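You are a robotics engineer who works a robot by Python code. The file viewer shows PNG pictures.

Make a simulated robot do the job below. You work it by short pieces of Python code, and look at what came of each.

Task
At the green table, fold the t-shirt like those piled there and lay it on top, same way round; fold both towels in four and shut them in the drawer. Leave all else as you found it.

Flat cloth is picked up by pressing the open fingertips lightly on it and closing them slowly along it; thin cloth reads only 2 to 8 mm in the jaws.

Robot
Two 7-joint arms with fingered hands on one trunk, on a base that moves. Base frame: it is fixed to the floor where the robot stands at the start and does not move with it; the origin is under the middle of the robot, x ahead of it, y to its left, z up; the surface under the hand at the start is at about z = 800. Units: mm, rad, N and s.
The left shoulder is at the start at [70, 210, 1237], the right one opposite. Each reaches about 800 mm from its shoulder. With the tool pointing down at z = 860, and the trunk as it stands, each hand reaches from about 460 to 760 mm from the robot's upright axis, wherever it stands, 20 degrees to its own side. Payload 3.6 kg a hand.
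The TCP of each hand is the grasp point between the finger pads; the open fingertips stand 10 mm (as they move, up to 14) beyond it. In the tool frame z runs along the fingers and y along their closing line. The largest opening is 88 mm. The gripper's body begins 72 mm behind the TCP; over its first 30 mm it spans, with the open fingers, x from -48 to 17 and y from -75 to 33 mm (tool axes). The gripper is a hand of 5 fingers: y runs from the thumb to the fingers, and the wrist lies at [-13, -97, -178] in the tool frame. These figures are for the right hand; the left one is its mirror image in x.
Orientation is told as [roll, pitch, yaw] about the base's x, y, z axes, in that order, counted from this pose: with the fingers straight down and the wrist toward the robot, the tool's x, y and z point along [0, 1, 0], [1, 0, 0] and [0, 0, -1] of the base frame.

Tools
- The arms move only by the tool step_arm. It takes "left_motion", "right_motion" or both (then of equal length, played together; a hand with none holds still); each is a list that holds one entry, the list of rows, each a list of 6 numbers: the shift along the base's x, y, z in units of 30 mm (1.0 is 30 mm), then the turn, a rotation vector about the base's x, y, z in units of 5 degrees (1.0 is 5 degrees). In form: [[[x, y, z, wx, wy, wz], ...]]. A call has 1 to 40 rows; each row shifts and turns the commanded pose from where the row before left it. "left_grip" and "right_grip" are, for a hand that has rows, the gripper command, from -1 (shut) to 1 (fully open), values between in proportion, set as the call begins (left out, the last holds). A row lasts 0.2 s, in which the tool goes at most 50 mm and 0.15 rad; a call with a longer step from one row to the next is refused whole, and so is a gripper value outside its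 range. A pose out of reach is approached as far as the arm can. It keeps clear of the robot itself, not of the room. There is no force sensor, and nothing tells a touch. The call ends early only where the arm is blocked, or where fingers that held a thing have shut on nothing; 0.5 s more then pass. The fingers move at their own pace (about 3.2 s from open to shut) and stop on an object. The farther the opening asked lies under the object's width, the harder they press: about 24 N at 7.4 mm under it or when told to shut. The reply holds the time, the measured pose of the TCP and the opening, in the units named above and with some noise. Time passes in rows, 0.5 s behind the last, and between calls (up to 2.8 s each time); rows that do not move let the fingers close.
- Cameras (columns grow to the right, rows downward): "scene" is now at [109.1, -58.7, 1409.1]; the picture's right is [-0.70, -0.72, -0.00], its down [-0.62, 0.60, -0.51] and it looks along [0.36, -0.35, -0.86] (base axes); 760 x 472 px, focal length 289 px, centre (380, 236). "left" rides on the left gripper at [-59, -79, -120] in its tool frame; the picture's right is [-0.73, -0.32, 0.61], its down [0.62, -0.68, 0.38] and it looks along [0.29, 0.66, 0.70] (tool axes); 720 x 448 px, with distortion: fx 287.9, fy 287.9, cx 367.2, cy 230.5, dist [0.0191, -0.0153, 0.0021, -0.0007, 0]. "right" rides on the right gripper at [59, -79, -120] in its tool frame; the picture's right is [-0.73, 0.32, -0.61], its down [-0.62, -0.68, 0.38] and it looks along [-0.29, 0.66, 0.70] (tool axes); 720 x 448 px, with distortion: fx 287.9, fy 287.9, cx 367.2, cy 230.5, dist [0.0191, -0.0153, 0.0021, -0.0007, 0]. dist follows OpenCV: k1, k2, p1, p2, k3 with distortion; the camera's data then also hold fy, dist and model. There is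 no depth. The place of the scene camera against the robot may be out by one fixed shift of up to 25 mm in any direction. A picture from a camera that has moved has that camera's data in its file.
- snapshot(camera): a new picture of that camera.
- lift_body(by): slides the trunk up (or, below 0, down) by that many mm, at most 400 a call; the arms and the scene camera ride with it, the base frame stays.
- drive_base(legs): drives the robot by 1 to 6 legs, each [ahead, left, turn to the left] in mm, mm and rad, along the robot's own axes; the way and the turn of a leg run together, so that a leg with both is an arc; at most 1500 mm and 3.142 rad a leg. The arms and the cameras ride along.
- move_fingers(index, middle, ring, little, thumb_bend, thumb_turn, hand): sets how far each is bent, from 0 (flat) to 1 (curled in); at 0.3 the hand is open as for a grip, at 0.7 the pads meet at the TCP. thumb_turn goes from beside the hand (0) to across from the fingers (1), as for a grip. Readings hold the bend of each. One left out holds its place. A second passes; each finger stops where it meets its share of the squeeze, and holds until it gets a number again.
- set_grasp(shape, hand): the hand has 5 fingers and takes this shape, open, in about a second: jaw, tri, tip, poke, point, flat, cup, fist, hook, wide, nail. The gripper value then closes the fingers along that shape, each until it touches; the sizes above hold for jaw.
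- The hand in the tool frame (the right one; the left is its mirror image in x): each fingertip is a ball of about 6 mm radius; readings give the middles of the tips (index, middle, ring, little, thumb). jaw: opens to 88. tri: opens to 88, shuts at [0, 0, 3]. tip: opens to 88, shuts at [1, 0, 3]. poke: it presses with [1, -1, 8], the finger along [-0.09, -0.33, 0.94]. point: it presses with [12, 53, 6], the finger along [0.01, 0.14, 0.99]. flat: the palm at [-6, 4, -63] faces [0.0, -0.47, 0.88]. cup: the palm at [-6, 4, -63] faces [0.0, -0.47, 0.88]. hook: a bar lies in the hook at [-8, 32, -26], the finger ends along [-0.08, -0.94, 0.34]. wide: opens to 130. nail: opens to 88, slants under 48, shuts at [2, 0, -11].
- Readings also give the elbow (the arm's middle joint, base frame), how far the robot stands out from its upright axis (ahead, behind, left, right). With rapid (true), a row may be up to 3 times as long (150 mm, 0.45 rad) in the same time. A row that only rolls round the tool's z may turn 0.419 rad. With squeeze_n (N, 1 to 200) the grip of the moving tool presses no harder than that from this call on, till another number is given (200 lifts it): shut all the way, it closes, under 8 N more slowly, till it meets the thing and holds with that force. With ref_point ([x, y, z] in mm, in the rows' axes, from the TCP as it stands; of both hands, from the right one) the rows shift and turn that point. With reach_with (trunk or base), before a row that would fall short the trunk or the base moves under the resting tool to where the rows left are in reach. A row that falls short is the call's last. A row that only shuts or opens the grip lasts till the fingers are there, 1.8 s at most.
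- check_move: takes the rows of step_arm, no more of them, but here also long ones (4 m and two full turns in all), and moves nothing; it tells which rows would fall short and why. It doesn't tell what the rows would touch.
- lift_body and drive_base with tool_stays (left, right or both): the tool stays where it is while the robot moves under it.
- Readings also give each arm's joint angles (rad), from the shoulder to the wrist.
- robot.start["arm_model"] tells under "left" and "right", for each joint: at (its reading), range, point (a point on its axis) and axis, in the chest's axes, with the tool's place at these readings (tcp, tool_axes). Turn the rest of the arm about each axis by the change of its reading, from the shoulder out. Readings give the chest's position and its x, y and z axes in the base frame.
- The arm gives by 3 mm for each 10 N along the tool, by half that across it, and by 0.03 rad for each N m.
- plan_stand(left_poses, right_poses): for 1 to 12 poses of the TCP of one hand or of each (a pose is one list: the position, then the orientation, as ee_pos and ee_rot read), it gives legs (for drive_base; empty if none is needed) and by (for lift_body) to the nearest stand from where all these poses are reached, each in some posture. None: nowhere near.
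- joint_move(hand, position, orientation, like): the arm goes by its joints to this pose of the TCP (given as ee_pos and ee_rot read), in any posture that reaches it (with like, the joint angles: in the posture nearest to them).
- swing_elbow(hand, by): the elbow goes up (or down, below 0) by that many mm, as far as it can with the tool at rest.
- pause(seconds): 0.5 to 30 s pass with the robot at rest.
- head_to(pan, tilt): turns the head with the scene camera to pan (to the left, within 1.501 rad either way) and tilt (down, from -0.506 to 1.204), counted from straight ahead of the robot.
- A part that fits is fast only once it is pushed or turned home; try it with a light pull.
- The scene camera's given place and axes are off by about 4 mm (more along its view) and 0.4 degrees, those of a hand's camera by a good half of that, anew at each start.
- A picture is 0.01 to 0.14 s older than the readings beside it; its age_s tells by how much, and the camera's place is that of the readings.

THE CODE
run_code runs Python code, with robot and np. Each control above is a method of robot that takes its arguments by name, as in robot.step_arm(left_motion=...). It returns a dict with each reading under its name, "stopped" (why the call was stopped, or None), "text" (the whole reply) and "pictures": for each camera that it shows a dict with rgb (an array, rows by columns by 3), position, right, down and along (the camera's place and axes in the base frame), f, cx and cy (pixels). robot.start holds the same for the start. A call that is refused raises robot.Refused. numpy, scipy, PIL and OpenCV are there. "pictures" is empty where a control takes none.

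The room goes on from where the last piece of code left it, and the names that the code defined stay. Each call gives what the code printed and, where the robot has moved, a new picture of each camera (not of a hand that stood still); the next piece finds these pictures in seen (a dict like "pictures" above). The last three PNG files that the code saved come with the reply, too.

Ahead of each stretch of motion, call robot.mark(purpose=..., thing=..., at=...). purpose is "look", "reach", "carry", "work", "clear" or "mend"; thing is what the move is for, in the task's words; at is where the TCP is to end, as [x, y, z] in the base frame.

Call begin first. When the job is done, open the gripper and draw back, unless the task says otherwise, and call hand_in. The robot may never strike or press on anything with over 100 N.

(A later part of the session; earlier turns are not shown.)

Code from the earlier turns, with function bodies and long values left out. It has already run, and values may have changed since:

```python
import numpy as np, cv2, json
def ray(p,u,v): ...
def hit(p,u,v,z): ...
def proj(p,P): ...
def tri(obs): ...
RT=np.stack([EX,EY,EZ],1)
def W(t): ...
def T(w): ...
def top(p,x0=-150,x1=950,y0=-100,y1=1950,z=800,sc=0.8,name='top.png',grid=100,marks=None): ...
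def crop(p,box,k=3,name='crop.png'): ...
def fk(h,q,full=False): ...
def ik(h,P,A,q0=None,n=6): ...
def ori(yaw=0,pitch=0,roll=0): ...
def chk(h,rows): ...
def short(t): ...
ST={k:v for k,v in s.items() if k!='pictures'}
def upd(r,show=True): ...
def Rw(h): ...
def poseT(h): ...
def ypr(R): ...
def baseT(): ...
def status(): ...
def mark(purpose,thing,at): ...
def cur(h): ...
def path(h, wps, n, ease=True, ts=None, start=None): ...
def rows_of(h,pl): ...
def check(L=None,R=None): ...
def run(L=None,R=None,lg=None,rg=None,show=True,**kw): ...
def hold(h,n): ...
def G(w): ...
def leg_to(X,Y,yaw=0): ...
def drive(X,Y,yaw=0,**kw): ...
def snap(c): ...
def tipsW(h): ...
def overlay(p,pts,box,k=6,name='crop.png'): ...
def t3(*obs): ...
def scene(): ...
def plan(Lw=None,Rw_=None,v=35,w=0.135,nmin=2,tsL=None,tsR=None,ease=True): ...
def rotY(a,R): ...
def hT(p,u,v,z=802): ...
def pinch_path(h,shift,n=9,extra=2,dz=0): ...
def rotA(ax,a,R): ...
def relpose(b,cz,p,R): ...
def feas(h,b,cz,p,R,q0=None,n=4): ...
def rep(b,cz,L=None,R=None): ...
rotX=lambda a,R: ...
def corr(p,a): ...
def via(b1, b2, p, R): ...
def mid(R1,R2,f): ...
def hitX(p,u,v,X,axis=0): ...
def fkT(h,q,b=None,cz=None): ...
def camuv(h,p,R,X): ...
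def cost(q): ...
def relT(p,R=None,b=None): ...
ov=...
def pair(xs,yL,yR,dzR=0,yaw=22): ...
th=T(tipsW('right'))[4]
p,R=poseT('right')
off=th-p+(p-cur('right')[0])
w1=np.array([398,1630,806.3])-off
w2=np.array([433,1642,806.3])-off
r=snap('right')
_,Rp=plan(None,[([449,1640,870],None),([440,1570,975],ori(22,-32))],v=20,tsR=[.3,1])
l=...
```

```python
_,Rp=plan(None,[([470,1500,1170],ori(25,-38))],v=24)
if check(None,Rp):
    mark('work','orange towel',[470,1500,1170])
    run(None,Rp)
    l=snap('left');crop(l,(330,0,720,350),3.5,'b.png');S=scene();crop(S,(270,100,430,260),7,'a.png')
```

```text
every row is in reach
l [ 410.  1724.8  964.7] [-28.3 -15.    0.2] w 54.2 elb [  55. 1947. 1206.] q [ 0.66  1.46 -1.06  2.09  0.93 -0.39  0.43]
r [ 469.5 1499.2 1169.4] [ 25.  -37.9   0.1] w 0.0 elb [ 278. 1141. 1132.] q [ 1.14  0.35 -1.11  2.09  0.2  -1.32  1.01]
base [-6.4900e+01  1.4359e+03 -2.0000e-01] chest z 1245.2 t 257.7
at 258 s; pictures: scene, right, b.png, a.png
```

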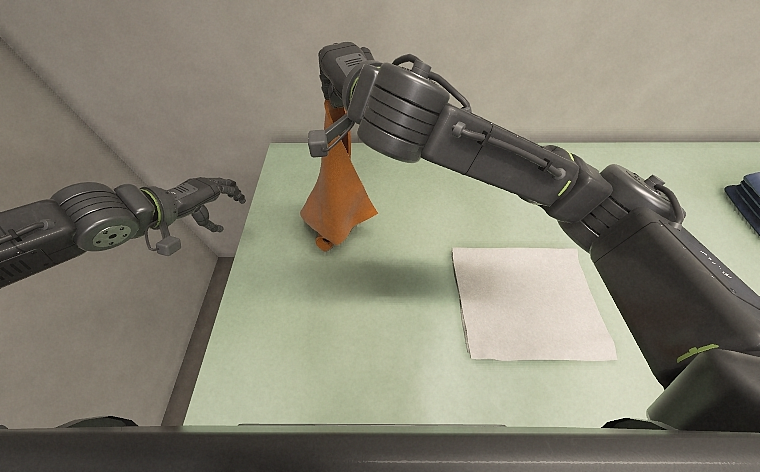

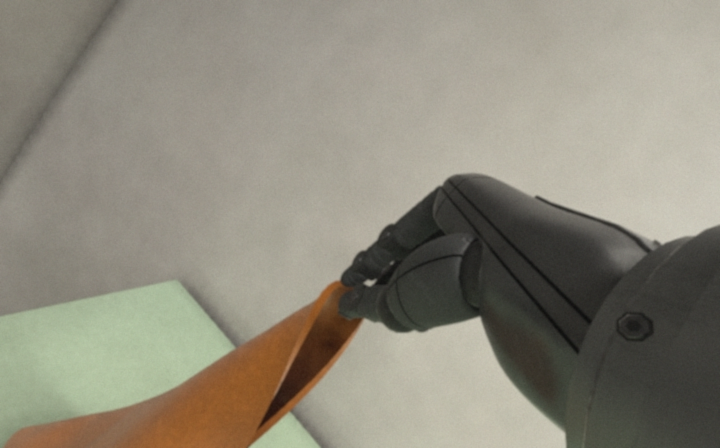

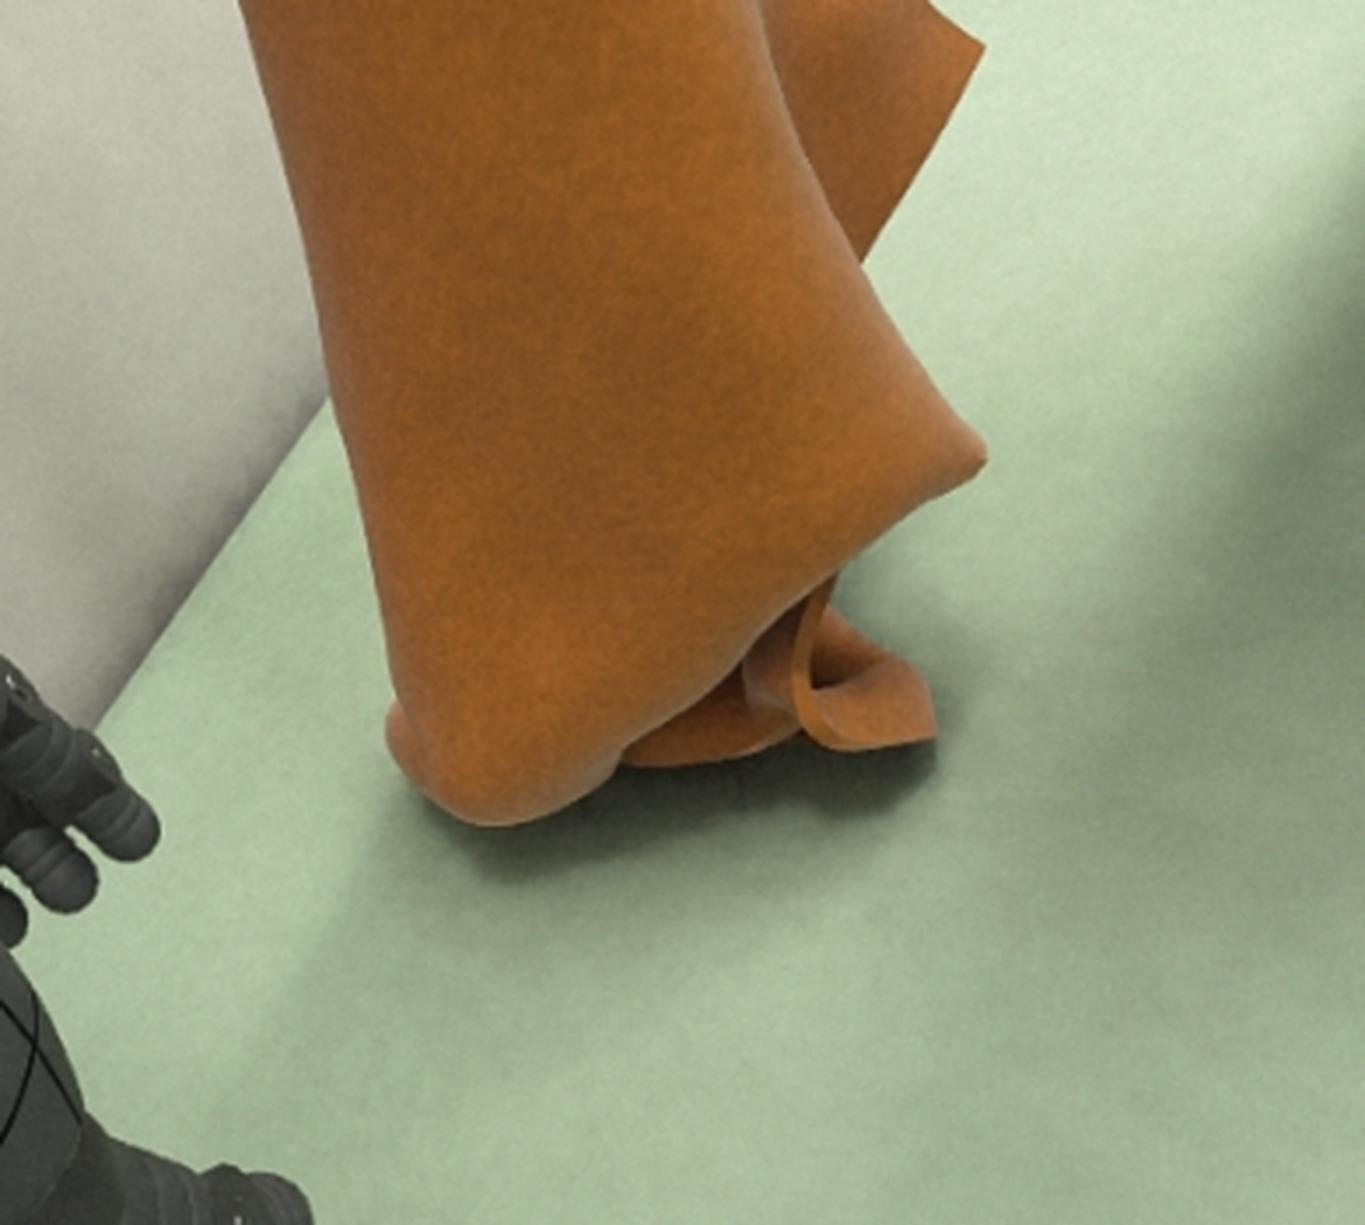

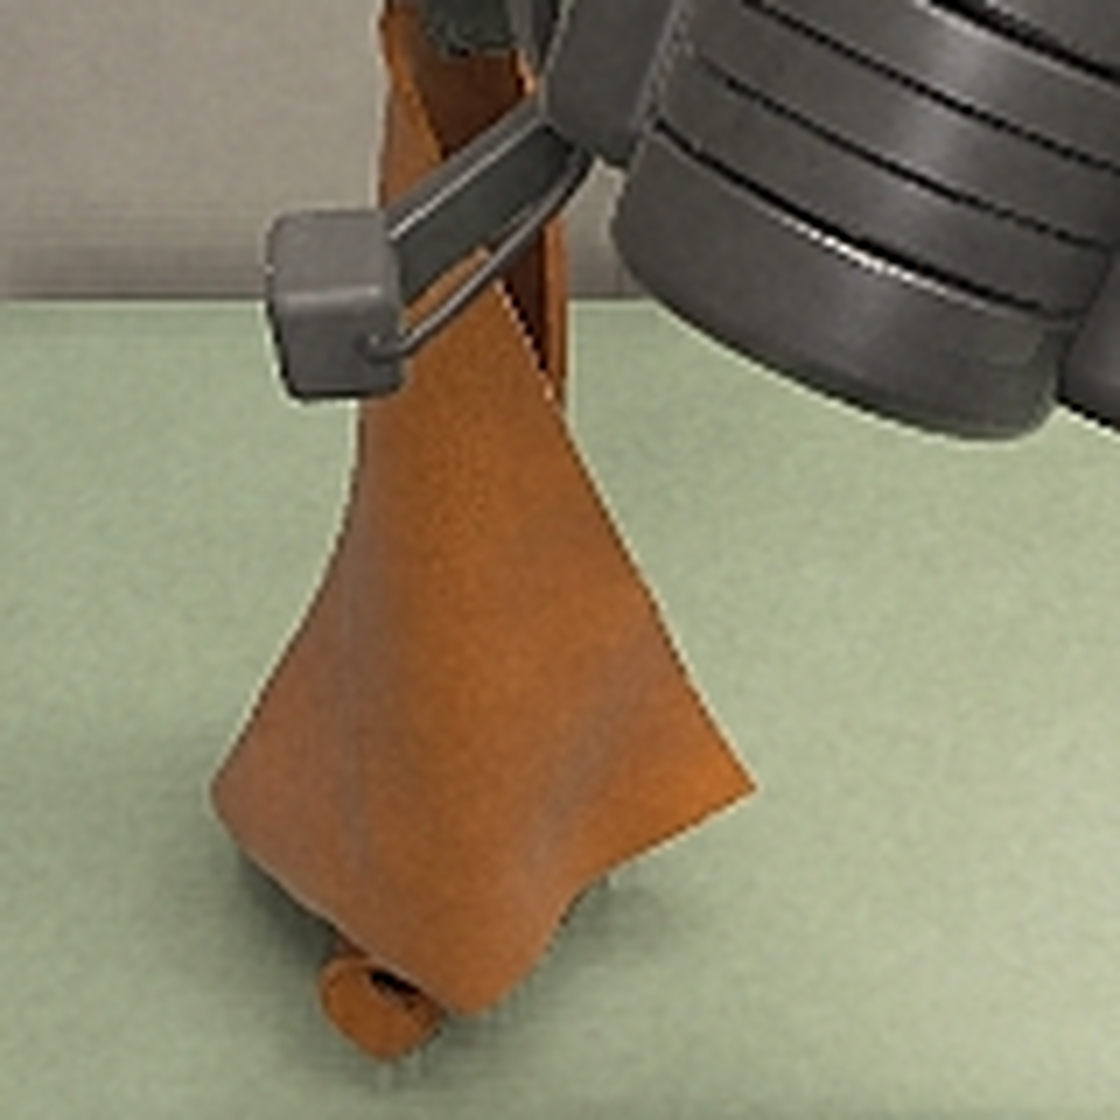

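```python
Q=t3((l,611.5,13),(S,378,213));t3((l,612,131),(S,337,245));t3((l,597,211),(S,325,251))
for u,v in[(595,0),(577,75)]:
    d=RT.T@ray(l,u,v);o=T(l['position']);print([ (o+d*s).round() for s in(330,370,410)])
for u,v in[(350,157),(365,188),(353,228)]: print([hitX(S,u,v,X).round() for X in(410,440,470)])
```

```text
[ 437.6 1430.5  908.8] [10.4 10.4]
[ 400.7 1524.1  860.5] [2.9 2.9]
[ 412.9 1561.4  804.7] [0.6 0.6]
[array([ 425., 1454.,  930.]), array([ 442., 1421.,  914.]), array([ 459., 1388.,  898.])]
[array([ 437., 1484.,  890.]), array([ 455., 1455.,  869.]), array([ 474., 1426.,  848.])]
[array([ 410., 1474., 1107.]), array([ 440., 1478., 1080.]), array([ 470., 1482., 1053.])]
[array([ 410., 1454., 1036.]), array([ 440., 1456., 1002.]), array([ 470., 1458.,  969.])]
[array([ 410., 1485.,  910.]), array([ 440., 1489.,  866.]), array([ 470., 1494.,  821.])]
at 258 s; pictures: none, as the robot has not moved
```

```python
l=snap('left');S=scene();crop(l,(420,0,720,260),4,'b.png');crop(S,(270,100,430,260),7,'a.png')
```

```text
at 260 s; pictures: b.png, a.png
```

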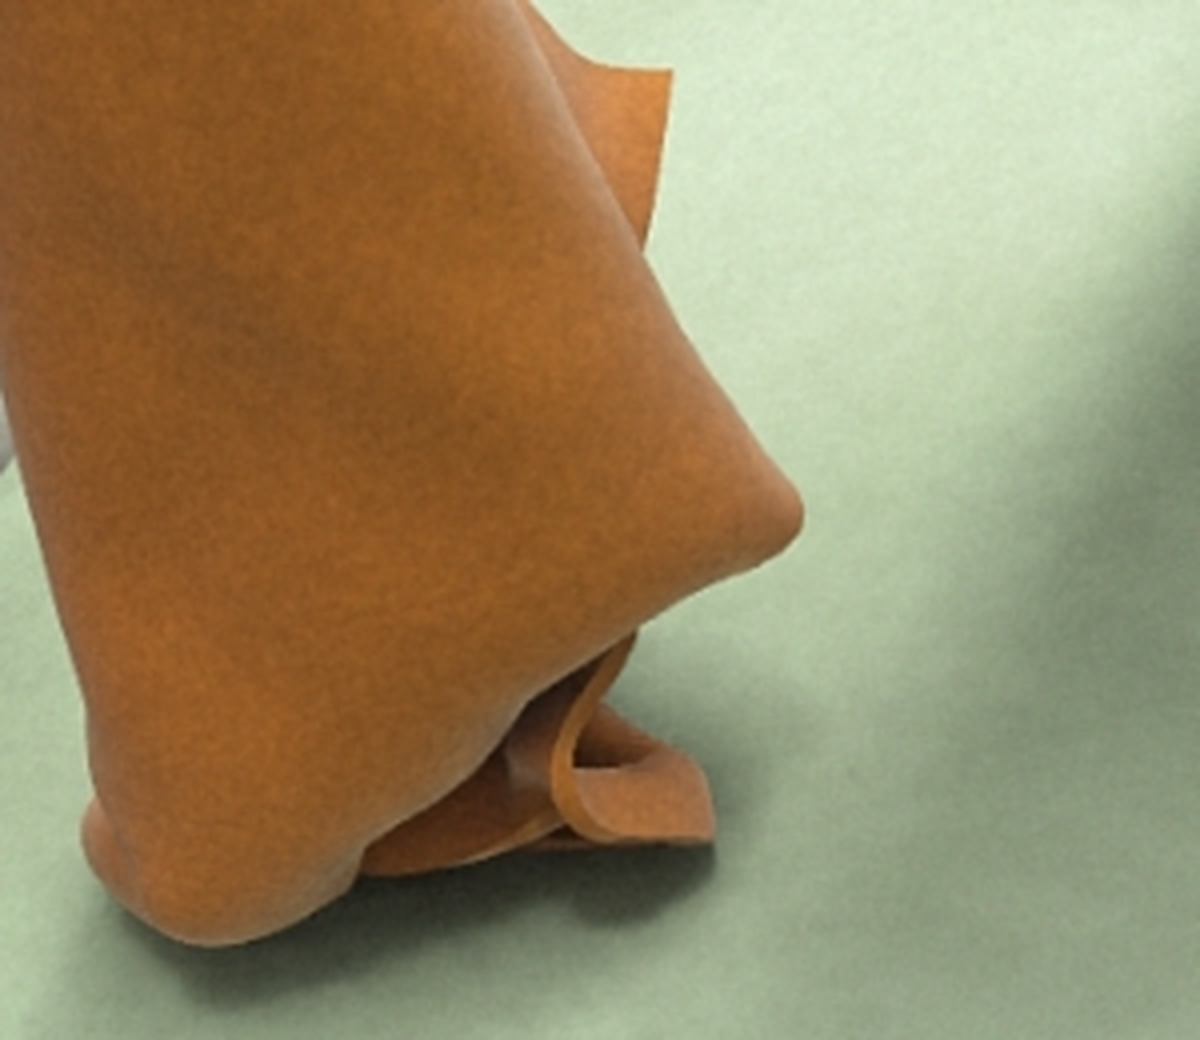

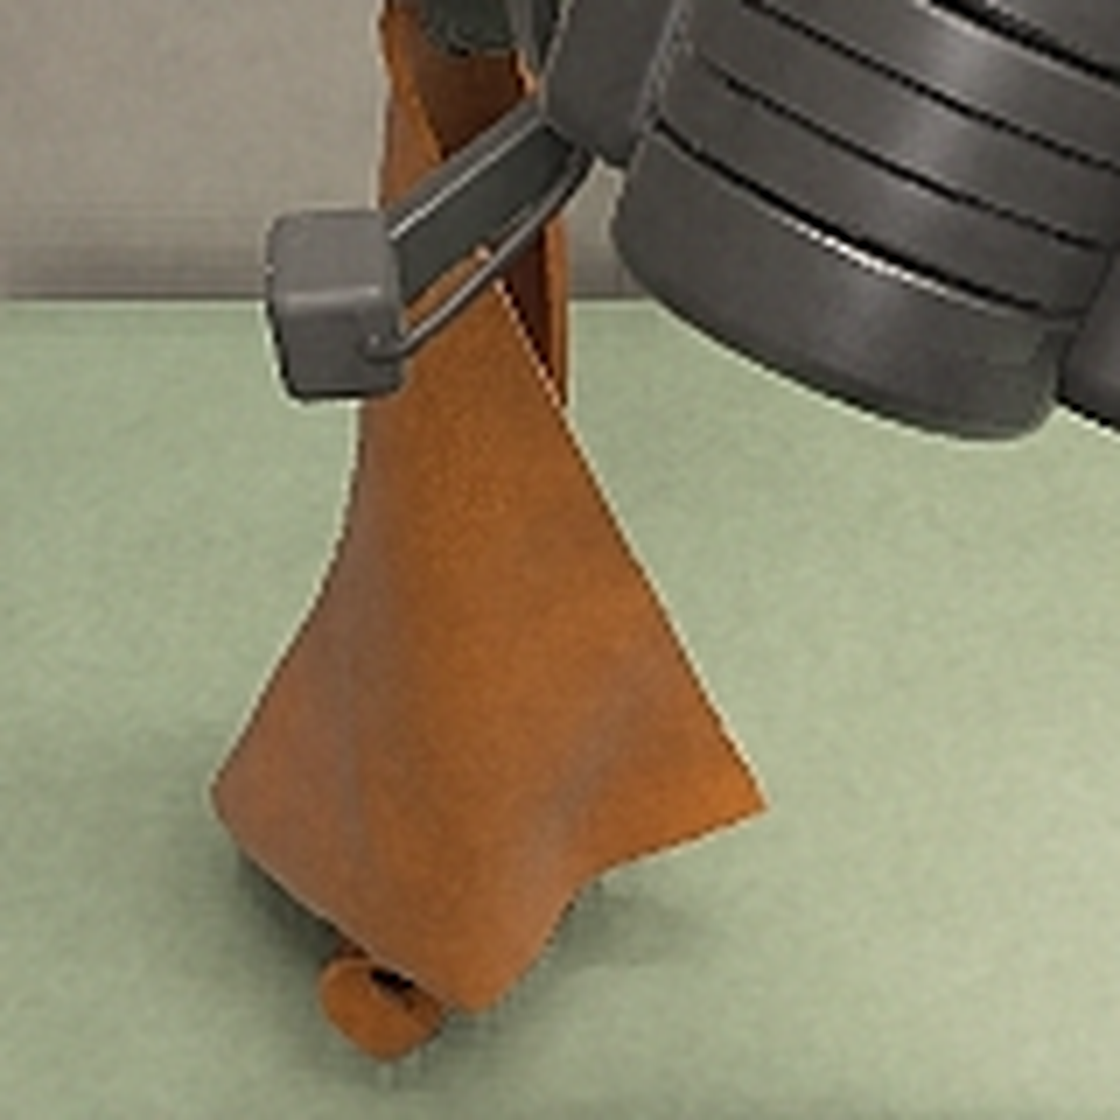

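```python
Q=t3((l,588,17.5),(S,379.5,215.3));t3((l,621,128),(S,338,245))
for u,v in[(568,15),(552,0),(581,62)]:
    d=RT.T@ray(l,u,v);o=T(l['position']);print([ (o+d*s).round() for s in(300,330,360,390)])
for u,v in[(350,157),(372,202),(354,226)]: print([hitX(S,u,v,X).round() for X in(420,440,460)])
l2=snap('left');print(np.abs(l2['rgb'].astype(int)-l['rgb'])[0:70,550:640].mean())
```

```text
[ 447.3 1427.9  904.7] [0. 0.]
[ 397.7 1521.5  861.4] [0.8 0.8]
[array([ 427., 1486.,  942.]), array([ 441., 1462.,  930.]), array([ 455., 1438.,  919.]), array([ 469., 1414.,  907.])]
[array([ 435., 1484.,  956.]), array([ 449., 1460.,  946.]), array([ 464., 1436.,  935.]), array([ 479., 1412.,  925.])]
[array([ 421., 1500.,  911.]), array([ 435., 1478.,  897.]), array([ 448., 1455.,  882.]), array([ 462., 1433.,  867.])]
[array([ 420., 1475., 1098.]), array([ 440., 1478., 1080.]), array([ 460., 1480., 1062.])]
[array([ 420., 1442.,  985.]), array([ 440., 1443.,  960.]), array([ 460., 1444.,  936.])]
[array([ 420., 1483.,  903.]), array([ 440., 1486.,  874.]), array([ 460., 1489.,  845.])]
2.394285714285714
at 260 s; pictures: none, as the robot has not moved
```

```python
Rq=ori(-55,0,60);print(Rq.round(2))
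g=np.array([451,1453,914.]);pre=g-55*Rq[:,2]
Lp,_=plan([([325,1620,965],mid(cur('left')[1],Rq,.45)),([335,1450,960],mid(cur('left')[1],Rq,.9)),(pre,Rq)],None,v=30)
print(len(Lp),pre)
if check(Lp):
    mark('reach','orange towel',pre)
    run(Lp,None,G(60))
    l=snap('left');ov(l,[Q,g],(200,100,560,420),3,'a.png')
```

```text
[[ 0.41  0.57  0.71]
 [ 0.29 -0.82  0.5 ]
 [ 0.87  0.   -0.5 ]]
20 [ 411.9826436  1425.67975293  941.5       ]
left hand would fall short: row 7, 8, 9, 10, 11 (row 7: joint 4 at its end (1 is at the shoulder); short by 11.0 mm and 0.035 rad; another posture of the arm reaches the last pose; with reach_with the robot looks for a place from which the rows are in reach)
at 260 s; pictures: scene
```

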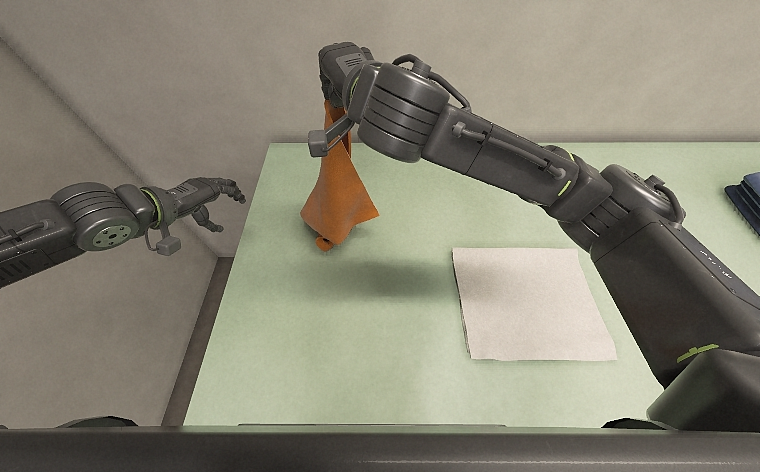

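```python
for X1,z1,f1 in[(355,935,.45),(355,925,.6),(360,915,.7)]:
    Lp,_=plan([([X1,1625,z1],mid(cur('left')[1],Rq,f1)),([X1,1460,z1+10],mid(cur('left')[1],Rq,.92)),(pre,Rq)],None,v=30)
    ok=check(Lp)
    if ok:break
if ok:
    mark('reach','orange towel',pre)
    run(Lp,None,G(60))
    l=snap('left');ov(l,[Q,g],(200,100,560,420),3,'a.png')
```

```text
every row is in reach
l [ 411.7 1424.2  942.2] [-54.8   0.2  60.2] w 58.5 elb [ 108. 1668.  957.] q [ 0.29  0.16 -1.03  1.96 -0.61 -1.29 -0.26]
r [ 469.7 1497.7 1169.2] [ 24.9 -37.9   0.2] w 0.0 elb [ 278. 1141. 1132.] q [ 1.13  0.35 -1.12  2.09  0.19 -1.32  1.02]
base [-6.4900e+01  1.4359e+03 -2.0000e-01] chest z 1246.4 t 263.4
at 263 s; pictures: scene, left, a.png
```

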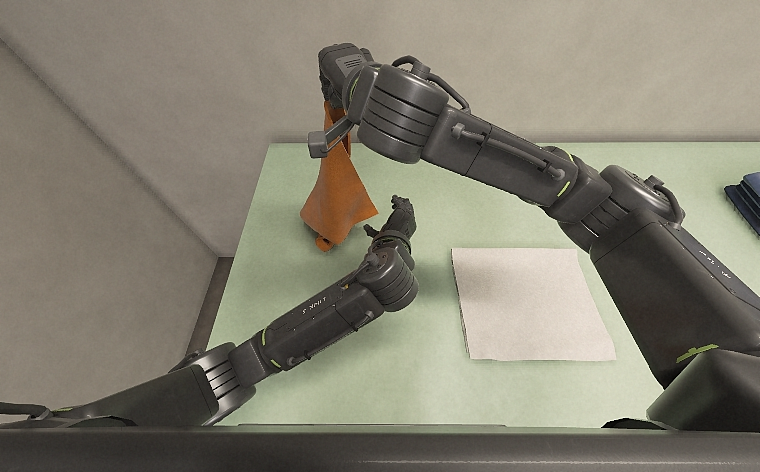

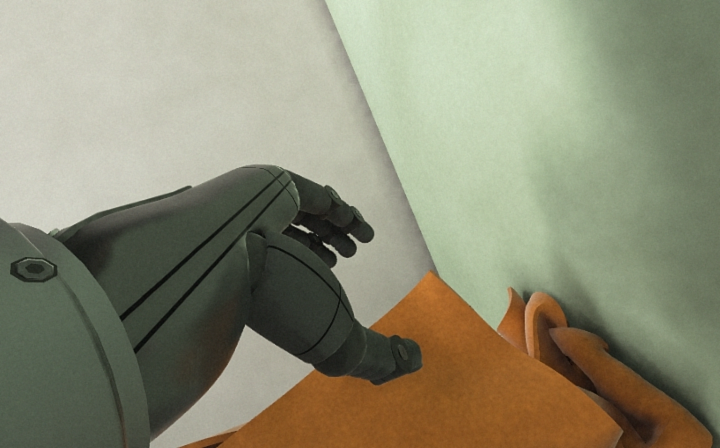

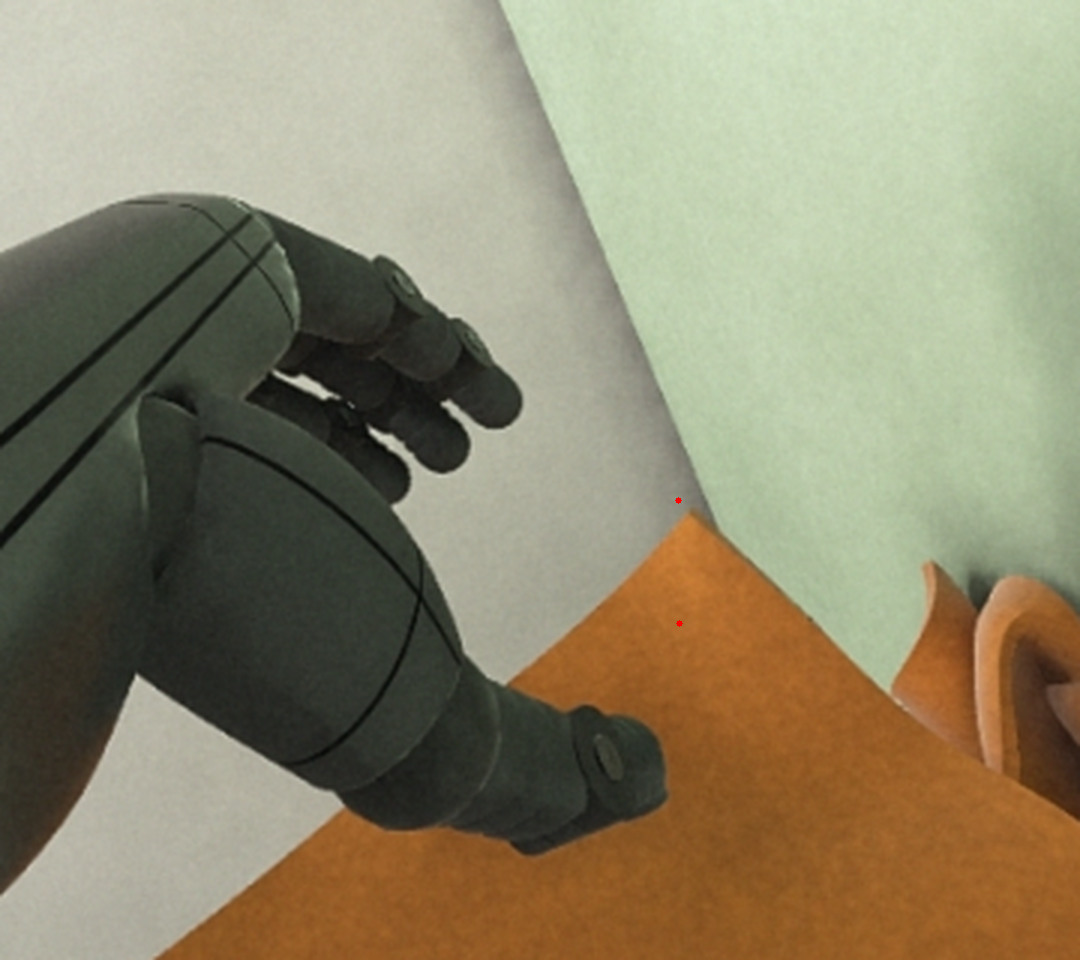

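```python
S=scene();l=snap('left');Q=t3((l,431,270),(S,378,214))
g=Q+[5,25,9]
Lp,_=plan([(g,Rq)],None,v=14)
if check(Lp):
    mark('reach','orange towel',g)
    run(Lp);crop(snap('left'),(260,150,520,400),4,'a.png')
    run(hold('left',11),None,-1);print(ST['left_bend'],ST['left_fingertips'])
```

```text
[ 454.8 1430.9  900.5] [1.1 1.1]
every row is in reach
l [ 458.7 1453.7  910.3] [-54.8   0.1  60.2] w 58.5 elb [ 120. 1689.  964.] q [ 0.33  0.22 -0.96  1.83 -0.55 -1.12 -0.2 ]
r [ 469.9 1497.8 1169.1] [ 24.9 -37.9   0.2] w 0.0 elb [ 278. 1141. 1132.] q [ 1.13  0.35 -1.12  2.09  0.19 -1.32  1.02]
base [-6.4900e+01  1.4359e+03 -2.0000e-01] chest z 1246.4 t 266.0
l [ 459.  1453.9  909.7] [-54.8   0.1  60.2] w 0.0 elb [ 120. 1689.  964.] q [ 0.33  0.22 -0.96  1.82 -0.55 -1.12 -0.2 ]
r [ 470.1 1497.8 1168.9] [ 24.9 -37.9   0.2] w 0.0 elb [ 278. 1141. 1132.] q [ 1.13  0.35 -1.12  2.09  0.19 -1.32  1.02]
base [-6.4900e+01  1.4359e+03 -2.0000e-01] chest z 1246.4 t 271.3
[0.71, 0.71, 0.72, 0.45, 0.7, 1.0] [[-6.2, 0.8, 2.5], [9.8, 1.1, 6.0], [22.6, -0.6, 1.2], [36.1, 34.2, -9.7], [-0.6, -7.4, 2.7]]
at 271 s; pictures: scene, left, a.png
```

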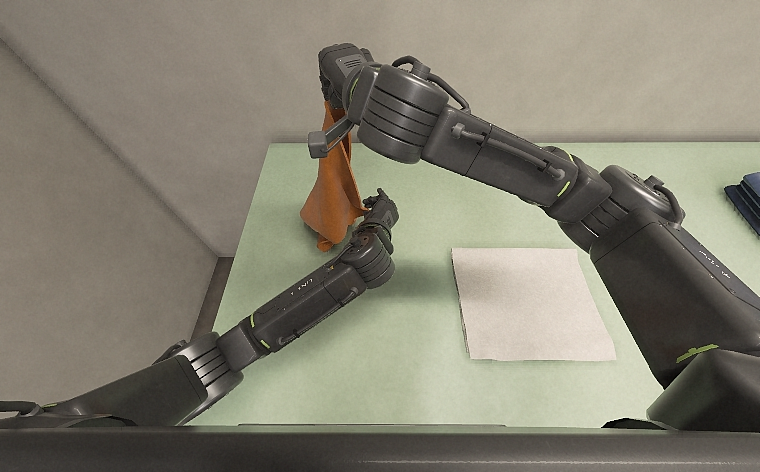

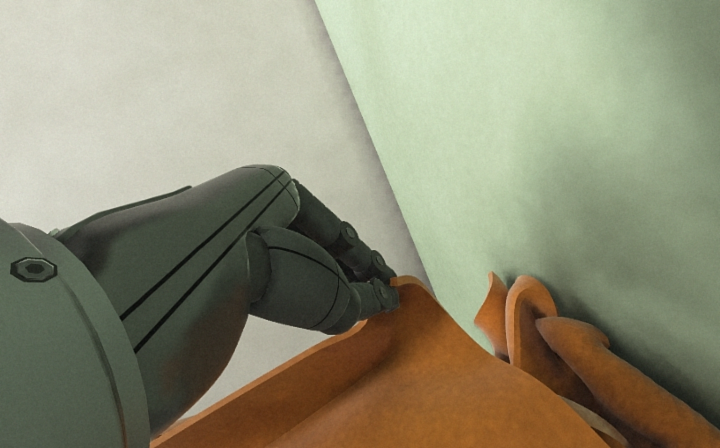

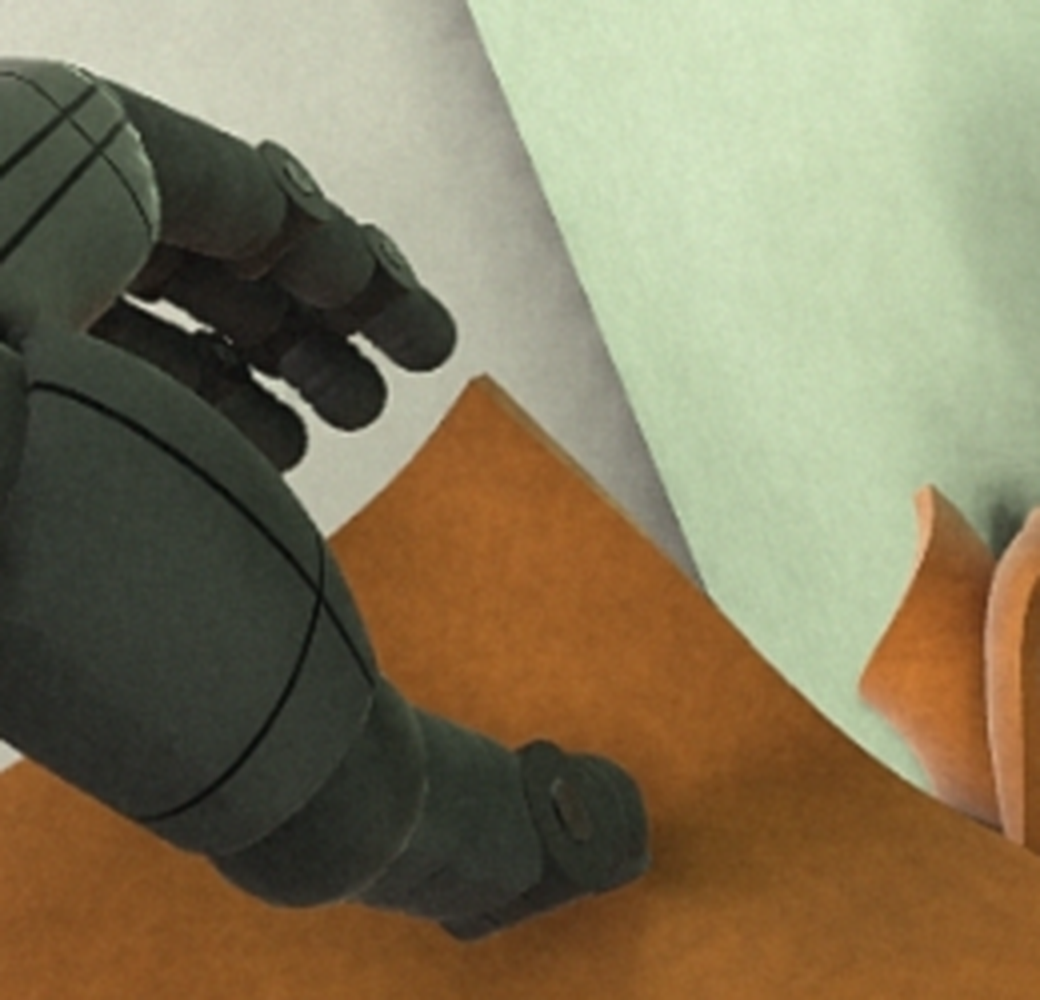

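```python
l=snap('left');crop(l,(310,220,490,380),7,'a.png');S=scene();crop(S,(310,150,420,260),9,'b.png')
```

```text
at 271 s; pictures: a.png, b.png
```

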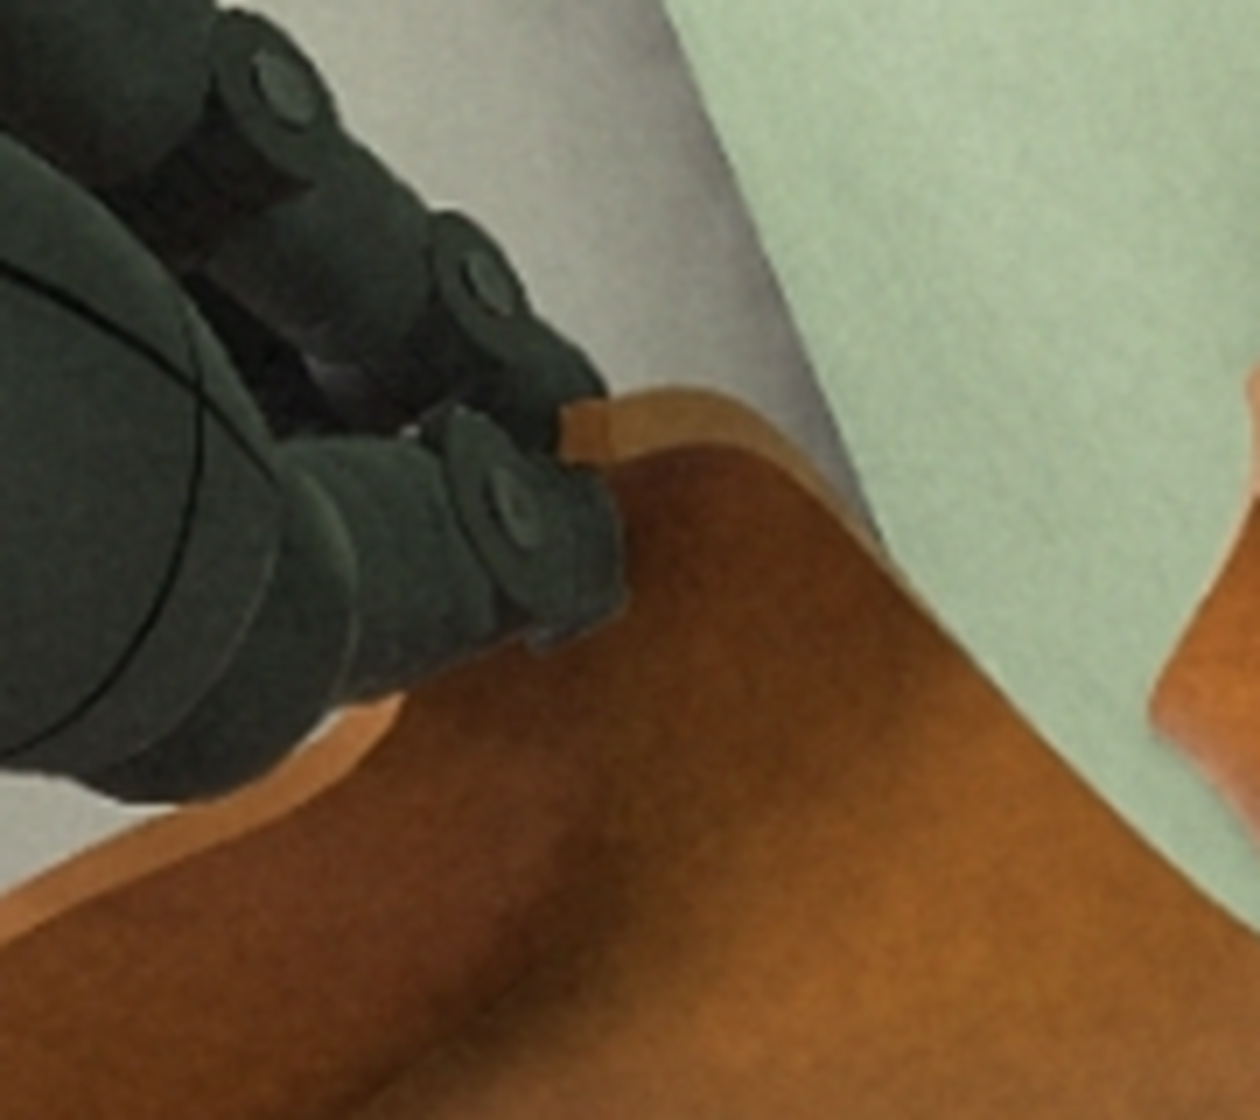

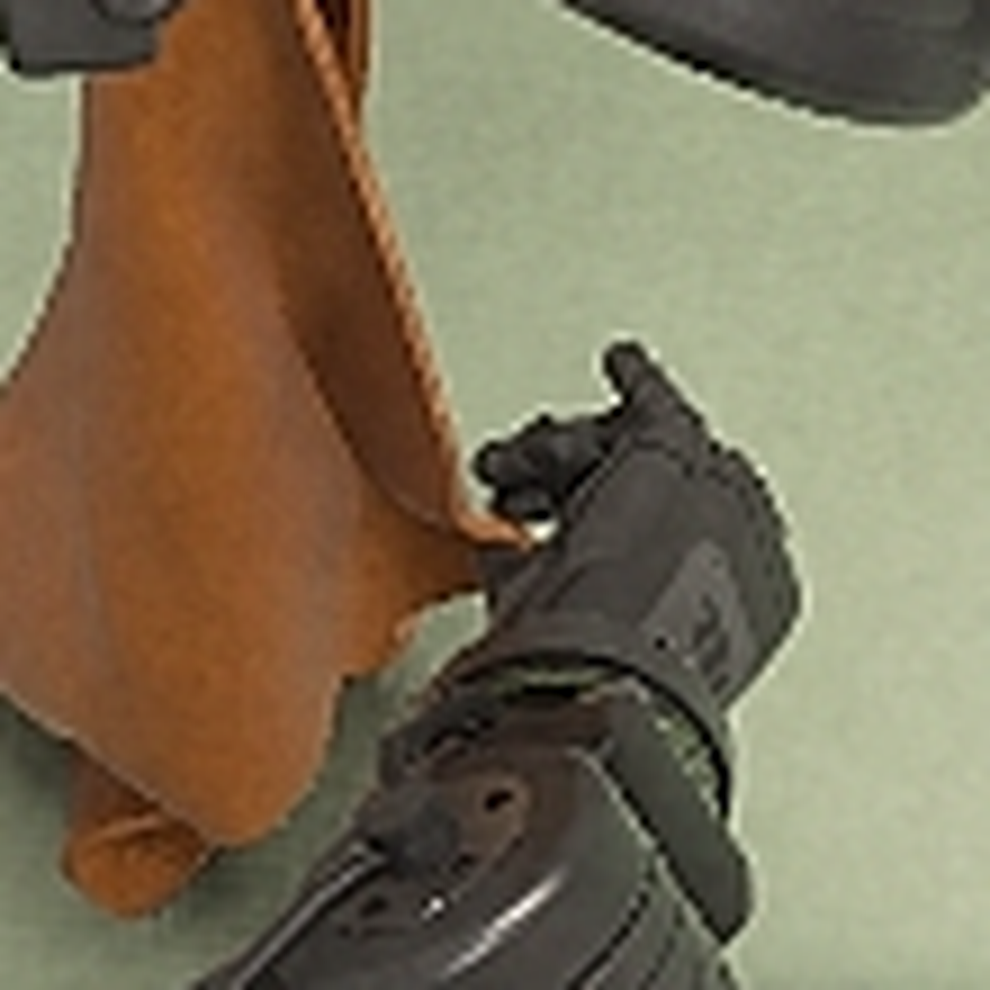

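```python
status()
import inspect
s=scene(); l=snap('left'); r=snap('right')
from PIL import Image
Image.fromarray(s['rgb']).resize((1520,944)).save('s.png');Image.fromarray(l['rgb']).resize((1440,896)).save('l.png');Image.fromarray(r['rgb']).resize((1440,896)).save('r.png')
```

```text
l [ 459.  1453.9  909.7] [-54.8   0.1  60.2] w 0.0 elb [ 120. 1689.  964.] q [ 0.33  0.22 -0.96  1.82 -0.55 -1.12 -0.2 ]
r [ 470.1 1497.8 1168.9] [ 24.9 -37.9   0.2] w 0.0 elb [ 278. 1141. 1132.] q [ 1.13  0.35 -1.12  2.09  0.19 -1.32  1.02]
base [-6.4900e+01  1.4359e+03 -2.0000e-01] chest z 1246.4 t 271.3
at 271 s; pictures: s.png, l.png, r.png
```

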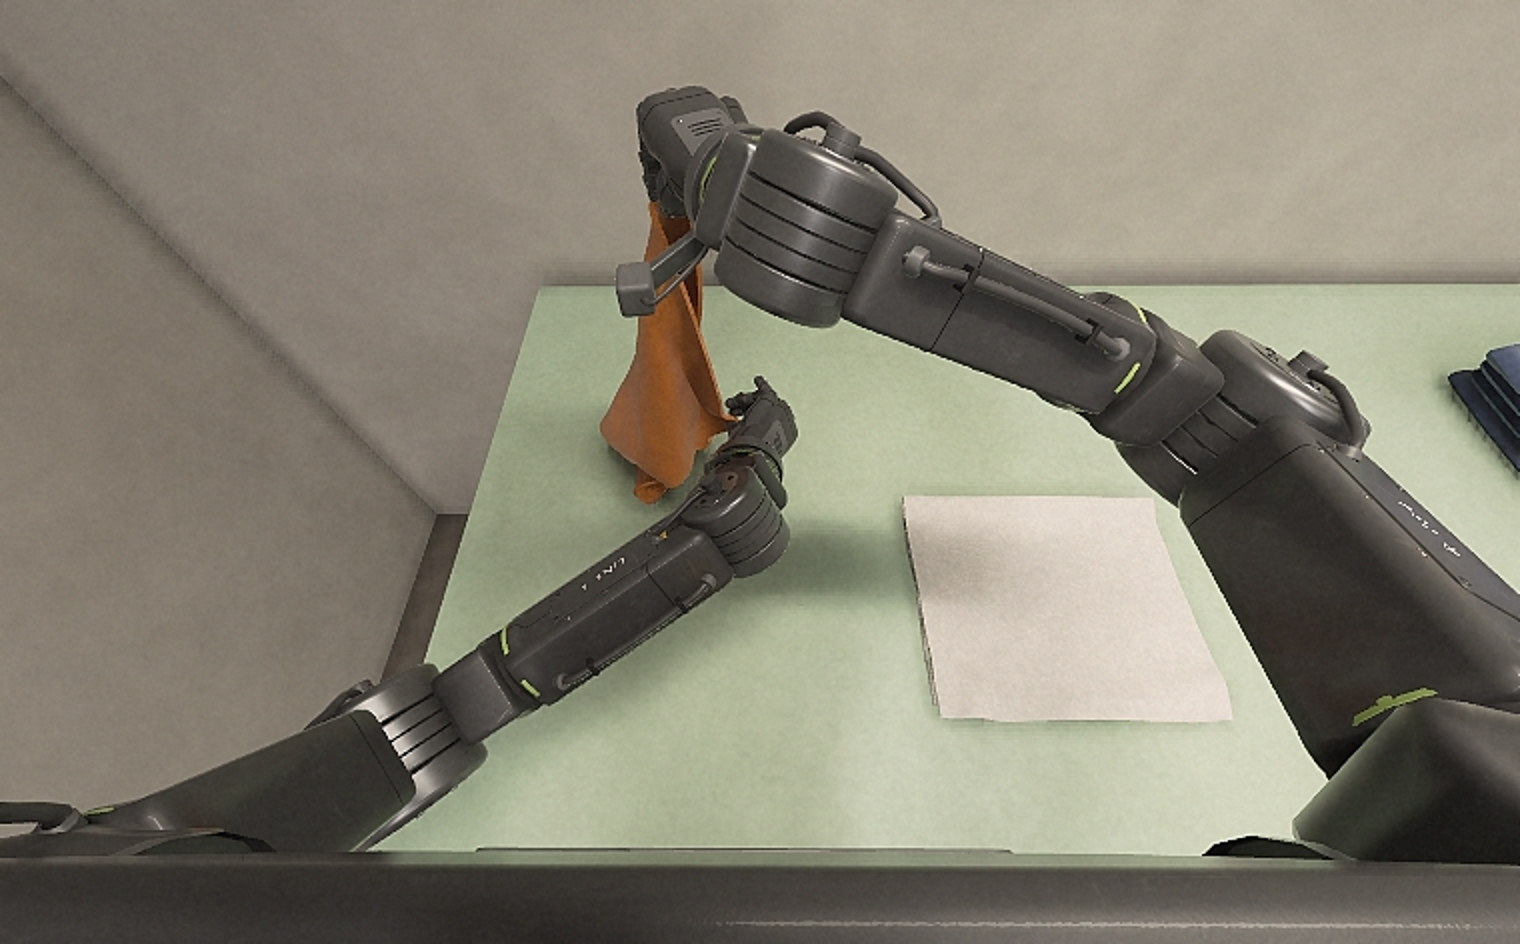

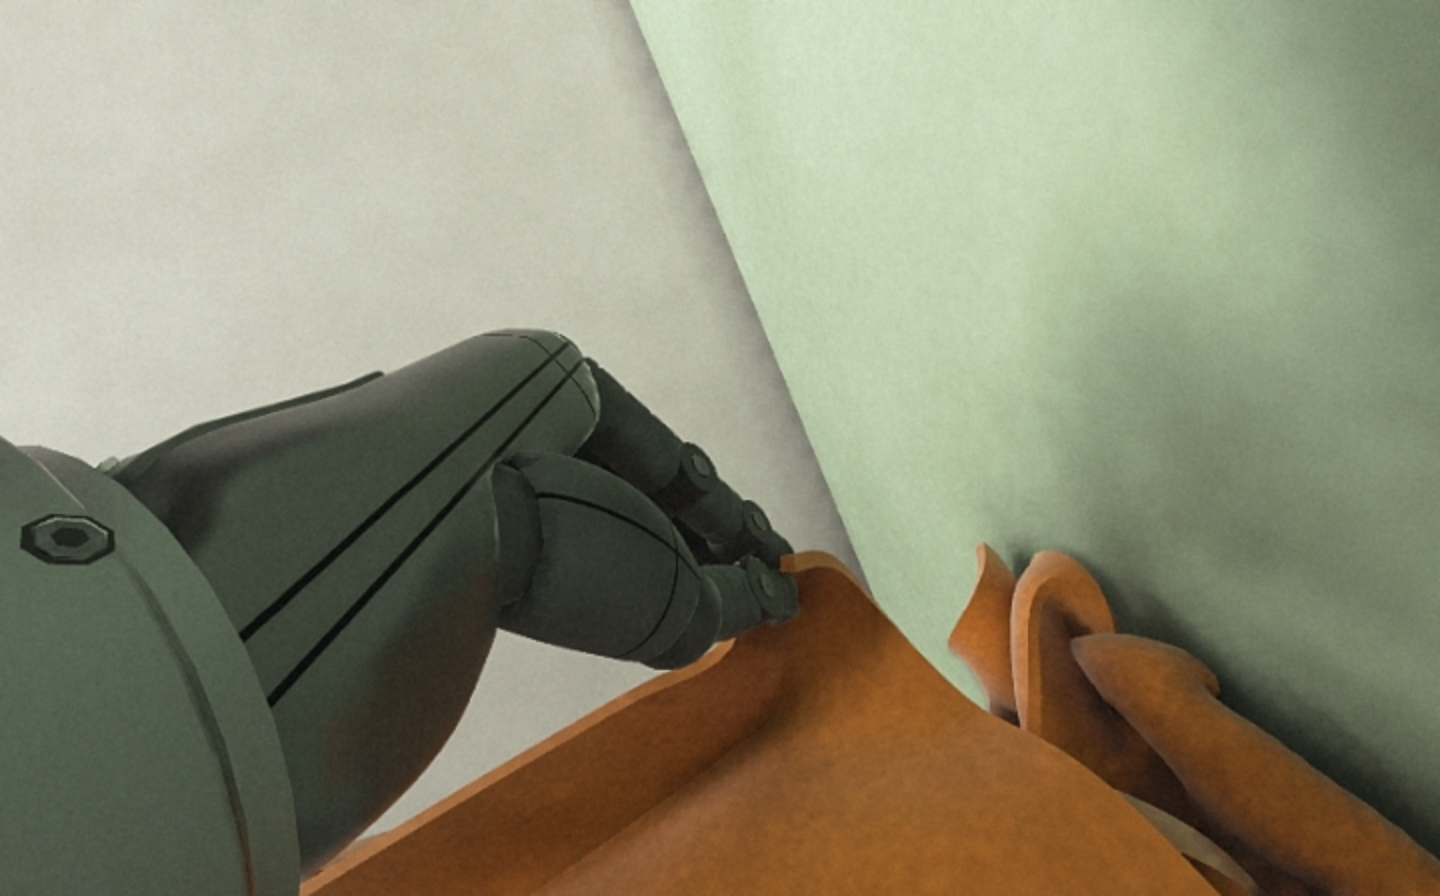

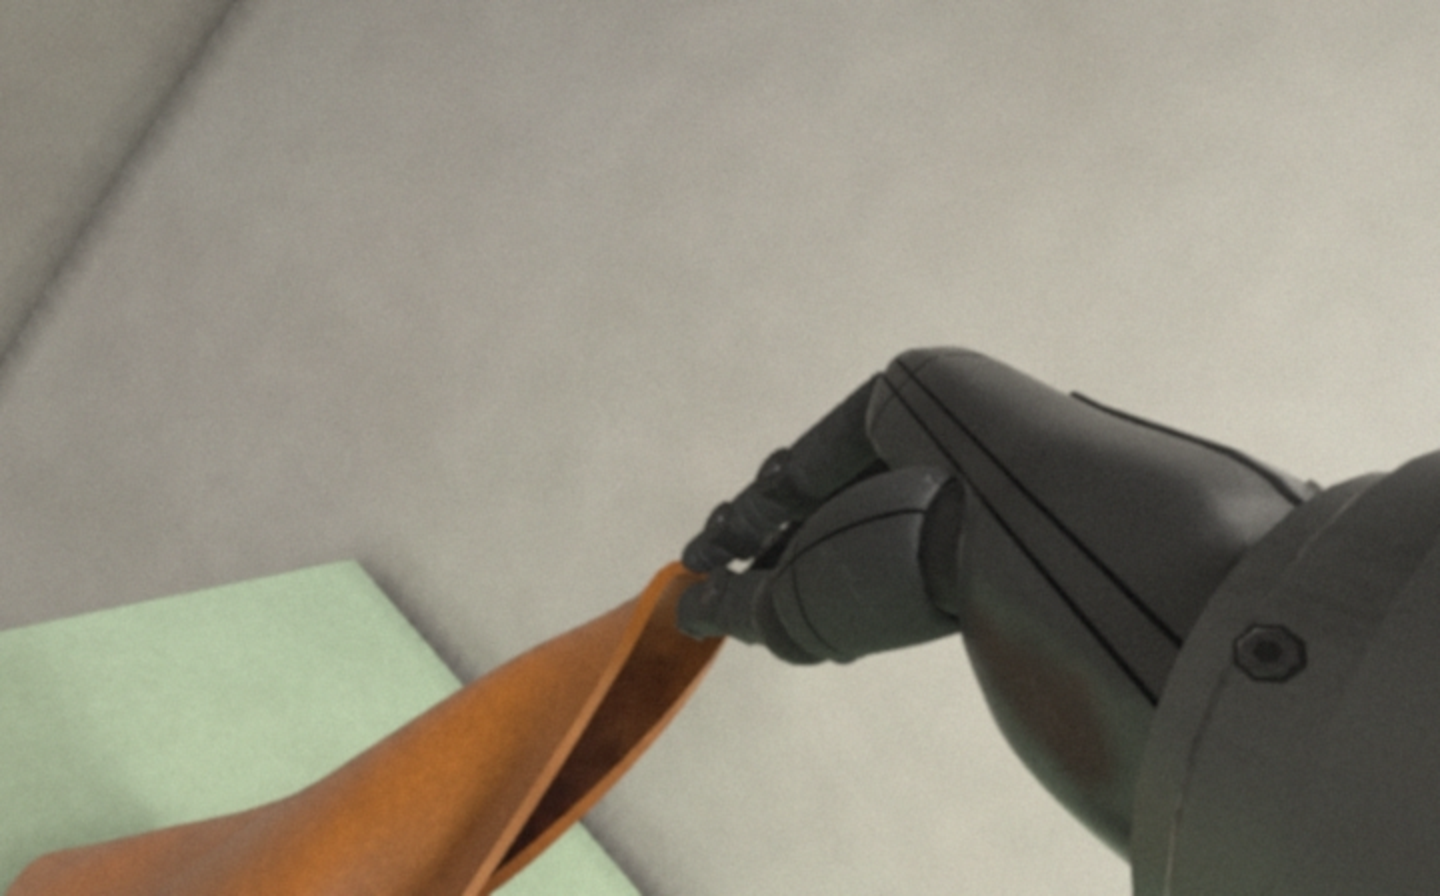

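```python
b=(-65,1436,0)
for cz in (1246,1330):
    print('chest',cz)
    for nm,y,z,pl,pr in (('open',1520,1170,-10,-30),('hang',1590,1330,-20,-30),('mid',1460,1165,-10,-25),('swing',1320,1062,0,-20),('back',1530,920,-20,-10),('end',1585,835,-30,-5)):
        print(nm); rep(b,cz,L=([255,y,z],ori(-75,pl)),R=([505,y,z],ori(55,pr)))
```

```text
chest 1246
open
l [ 255 1520 1170] err 0 d 245 elbz 1203 [ 1.21  1.04 -0.8   2.5   1.73 -1.18  0.13]
r [ 505 1520 1170] err 0 d 437 elbz 1137 [ 1.13  0.32 -0.89  1.71  0.98 -0.95  0.17]
hang
l [ 255 1590 1330] err 0 d 326 elbz 1252 [ 1.44  1.15 -0.52  2.19  2.23 -1.33 -0.04]
r [ 505 1590 1330] err 0 d 501 elbz 1272 [ 1.6   0.1  -0.95  1.36  1.16 -1.04  0.27]
mid
l [ 255 1460 1165] err 0 d 251 elbz 1187 [ 1.24  0.76 -0.88  2.47  1.51 -1.26  0.35]
r [ 505 1460 1165] err 0 d 429 elbz 1155 [ 1.18  0.49 -0.91  1.74  1.16 -0.99  0.11]
swing
l [ 255 1320 1062] err 0 d 332 elbz 1156 [ 1.25  0.23 -1.33  2.16  1.06 -1.32  0.55]
r [ 505 1320 1062] err 0 d 429 elbz 1135 [ 0.97  0.83 -0.91  1.75  1.46 -0.85 -0.29]
back
l [ 255 1530  920] err 0 d 296 elbz 1121 [ 0.43  1.17 -1.09  2.3   1.31 -0.46 -0.51]
r [ 505 1530  920] err 0 d 507 elbz 1091 [ 1.    0.23 -1.26  1.32  0.95 -0.76  0.07]
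end
l [ 255 1585  835] err 0 d 390 elbz 1075 [-0.1   1.05 -0.66  1.92  2.2  -0.57 -1.7 ]
r [ 505 1585  835] err 0 d 570 elbz 1076 [ 0.94 -0.08 -1.28  0.83  0.97 -0.65 -0.12]
chest 1330
open
l [ 255 1520 1170] err 11 d 243 elbz 1466 [ 2.45  0.93 -2.56  2.5  -1.29  0.25  2.99]
r [ 505 1520 1170] err 0 d 440 elbz 1176 [ 0.97  0.35 -0.94  1.69  0.9  -0.81  0.11]
hang
l [ 255 1590 1330] err 0 d 277 elbz 1318 [ 1.09  1.37 -0.48  2.38  2.22 -1.09 -0.25]
r [ 505 1590 1330] err 0 d 476 elbz 1288 [ 1.38  0.13 -0.96  1.51  0.99 -1.    0.29]
mid
l [ 255 1460 1165] err 3 d 243 elbz 1177 [ 0.82  0.72 -0.81  2.5  -1.92  1.31 -2.96]
r [ 505 1460 1165] err 0 d 430 elbz 1189 [ 0.98  0.49 -0.92  1.74  1.06 -0.87  0.03]
swing
l [ 255 1320 1062] err 0 d 344 elbz 1179 [ 1.04  0.27 -1.42  2.12  0.84 -1.24  0.45]
r [ 505 1320 1062] err 0 d 447 elbz 1187 [ 0.83  0.8  -0.95  1.66  1.45 -0.7  -0.44]
back
l [ 255 1530  920] err 0 d 357 elbz 1171 [ 0.37  1.06 -1.2   2.07  1.46 -0.33 -0.84]
r [ 505 1530  920] err 0 d 541 elbz 1137 [ 0.85  0.13 -1.21  1.09  0.95 -0.62 -0.14]
end
l [ 255 1585  835] err 0 d 459 elbz 1116 [-0.03  0.87 -0.77  1.6   2.32 -0.65 -1.99]
r [ 505 1585  835] err 10 d 601 elbz 1165 [ 0.85 -0.39 -0.53  0.19  0.79 -0.48 -0.87]
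at 271 s; pictures: none, as the robot has not moved
```

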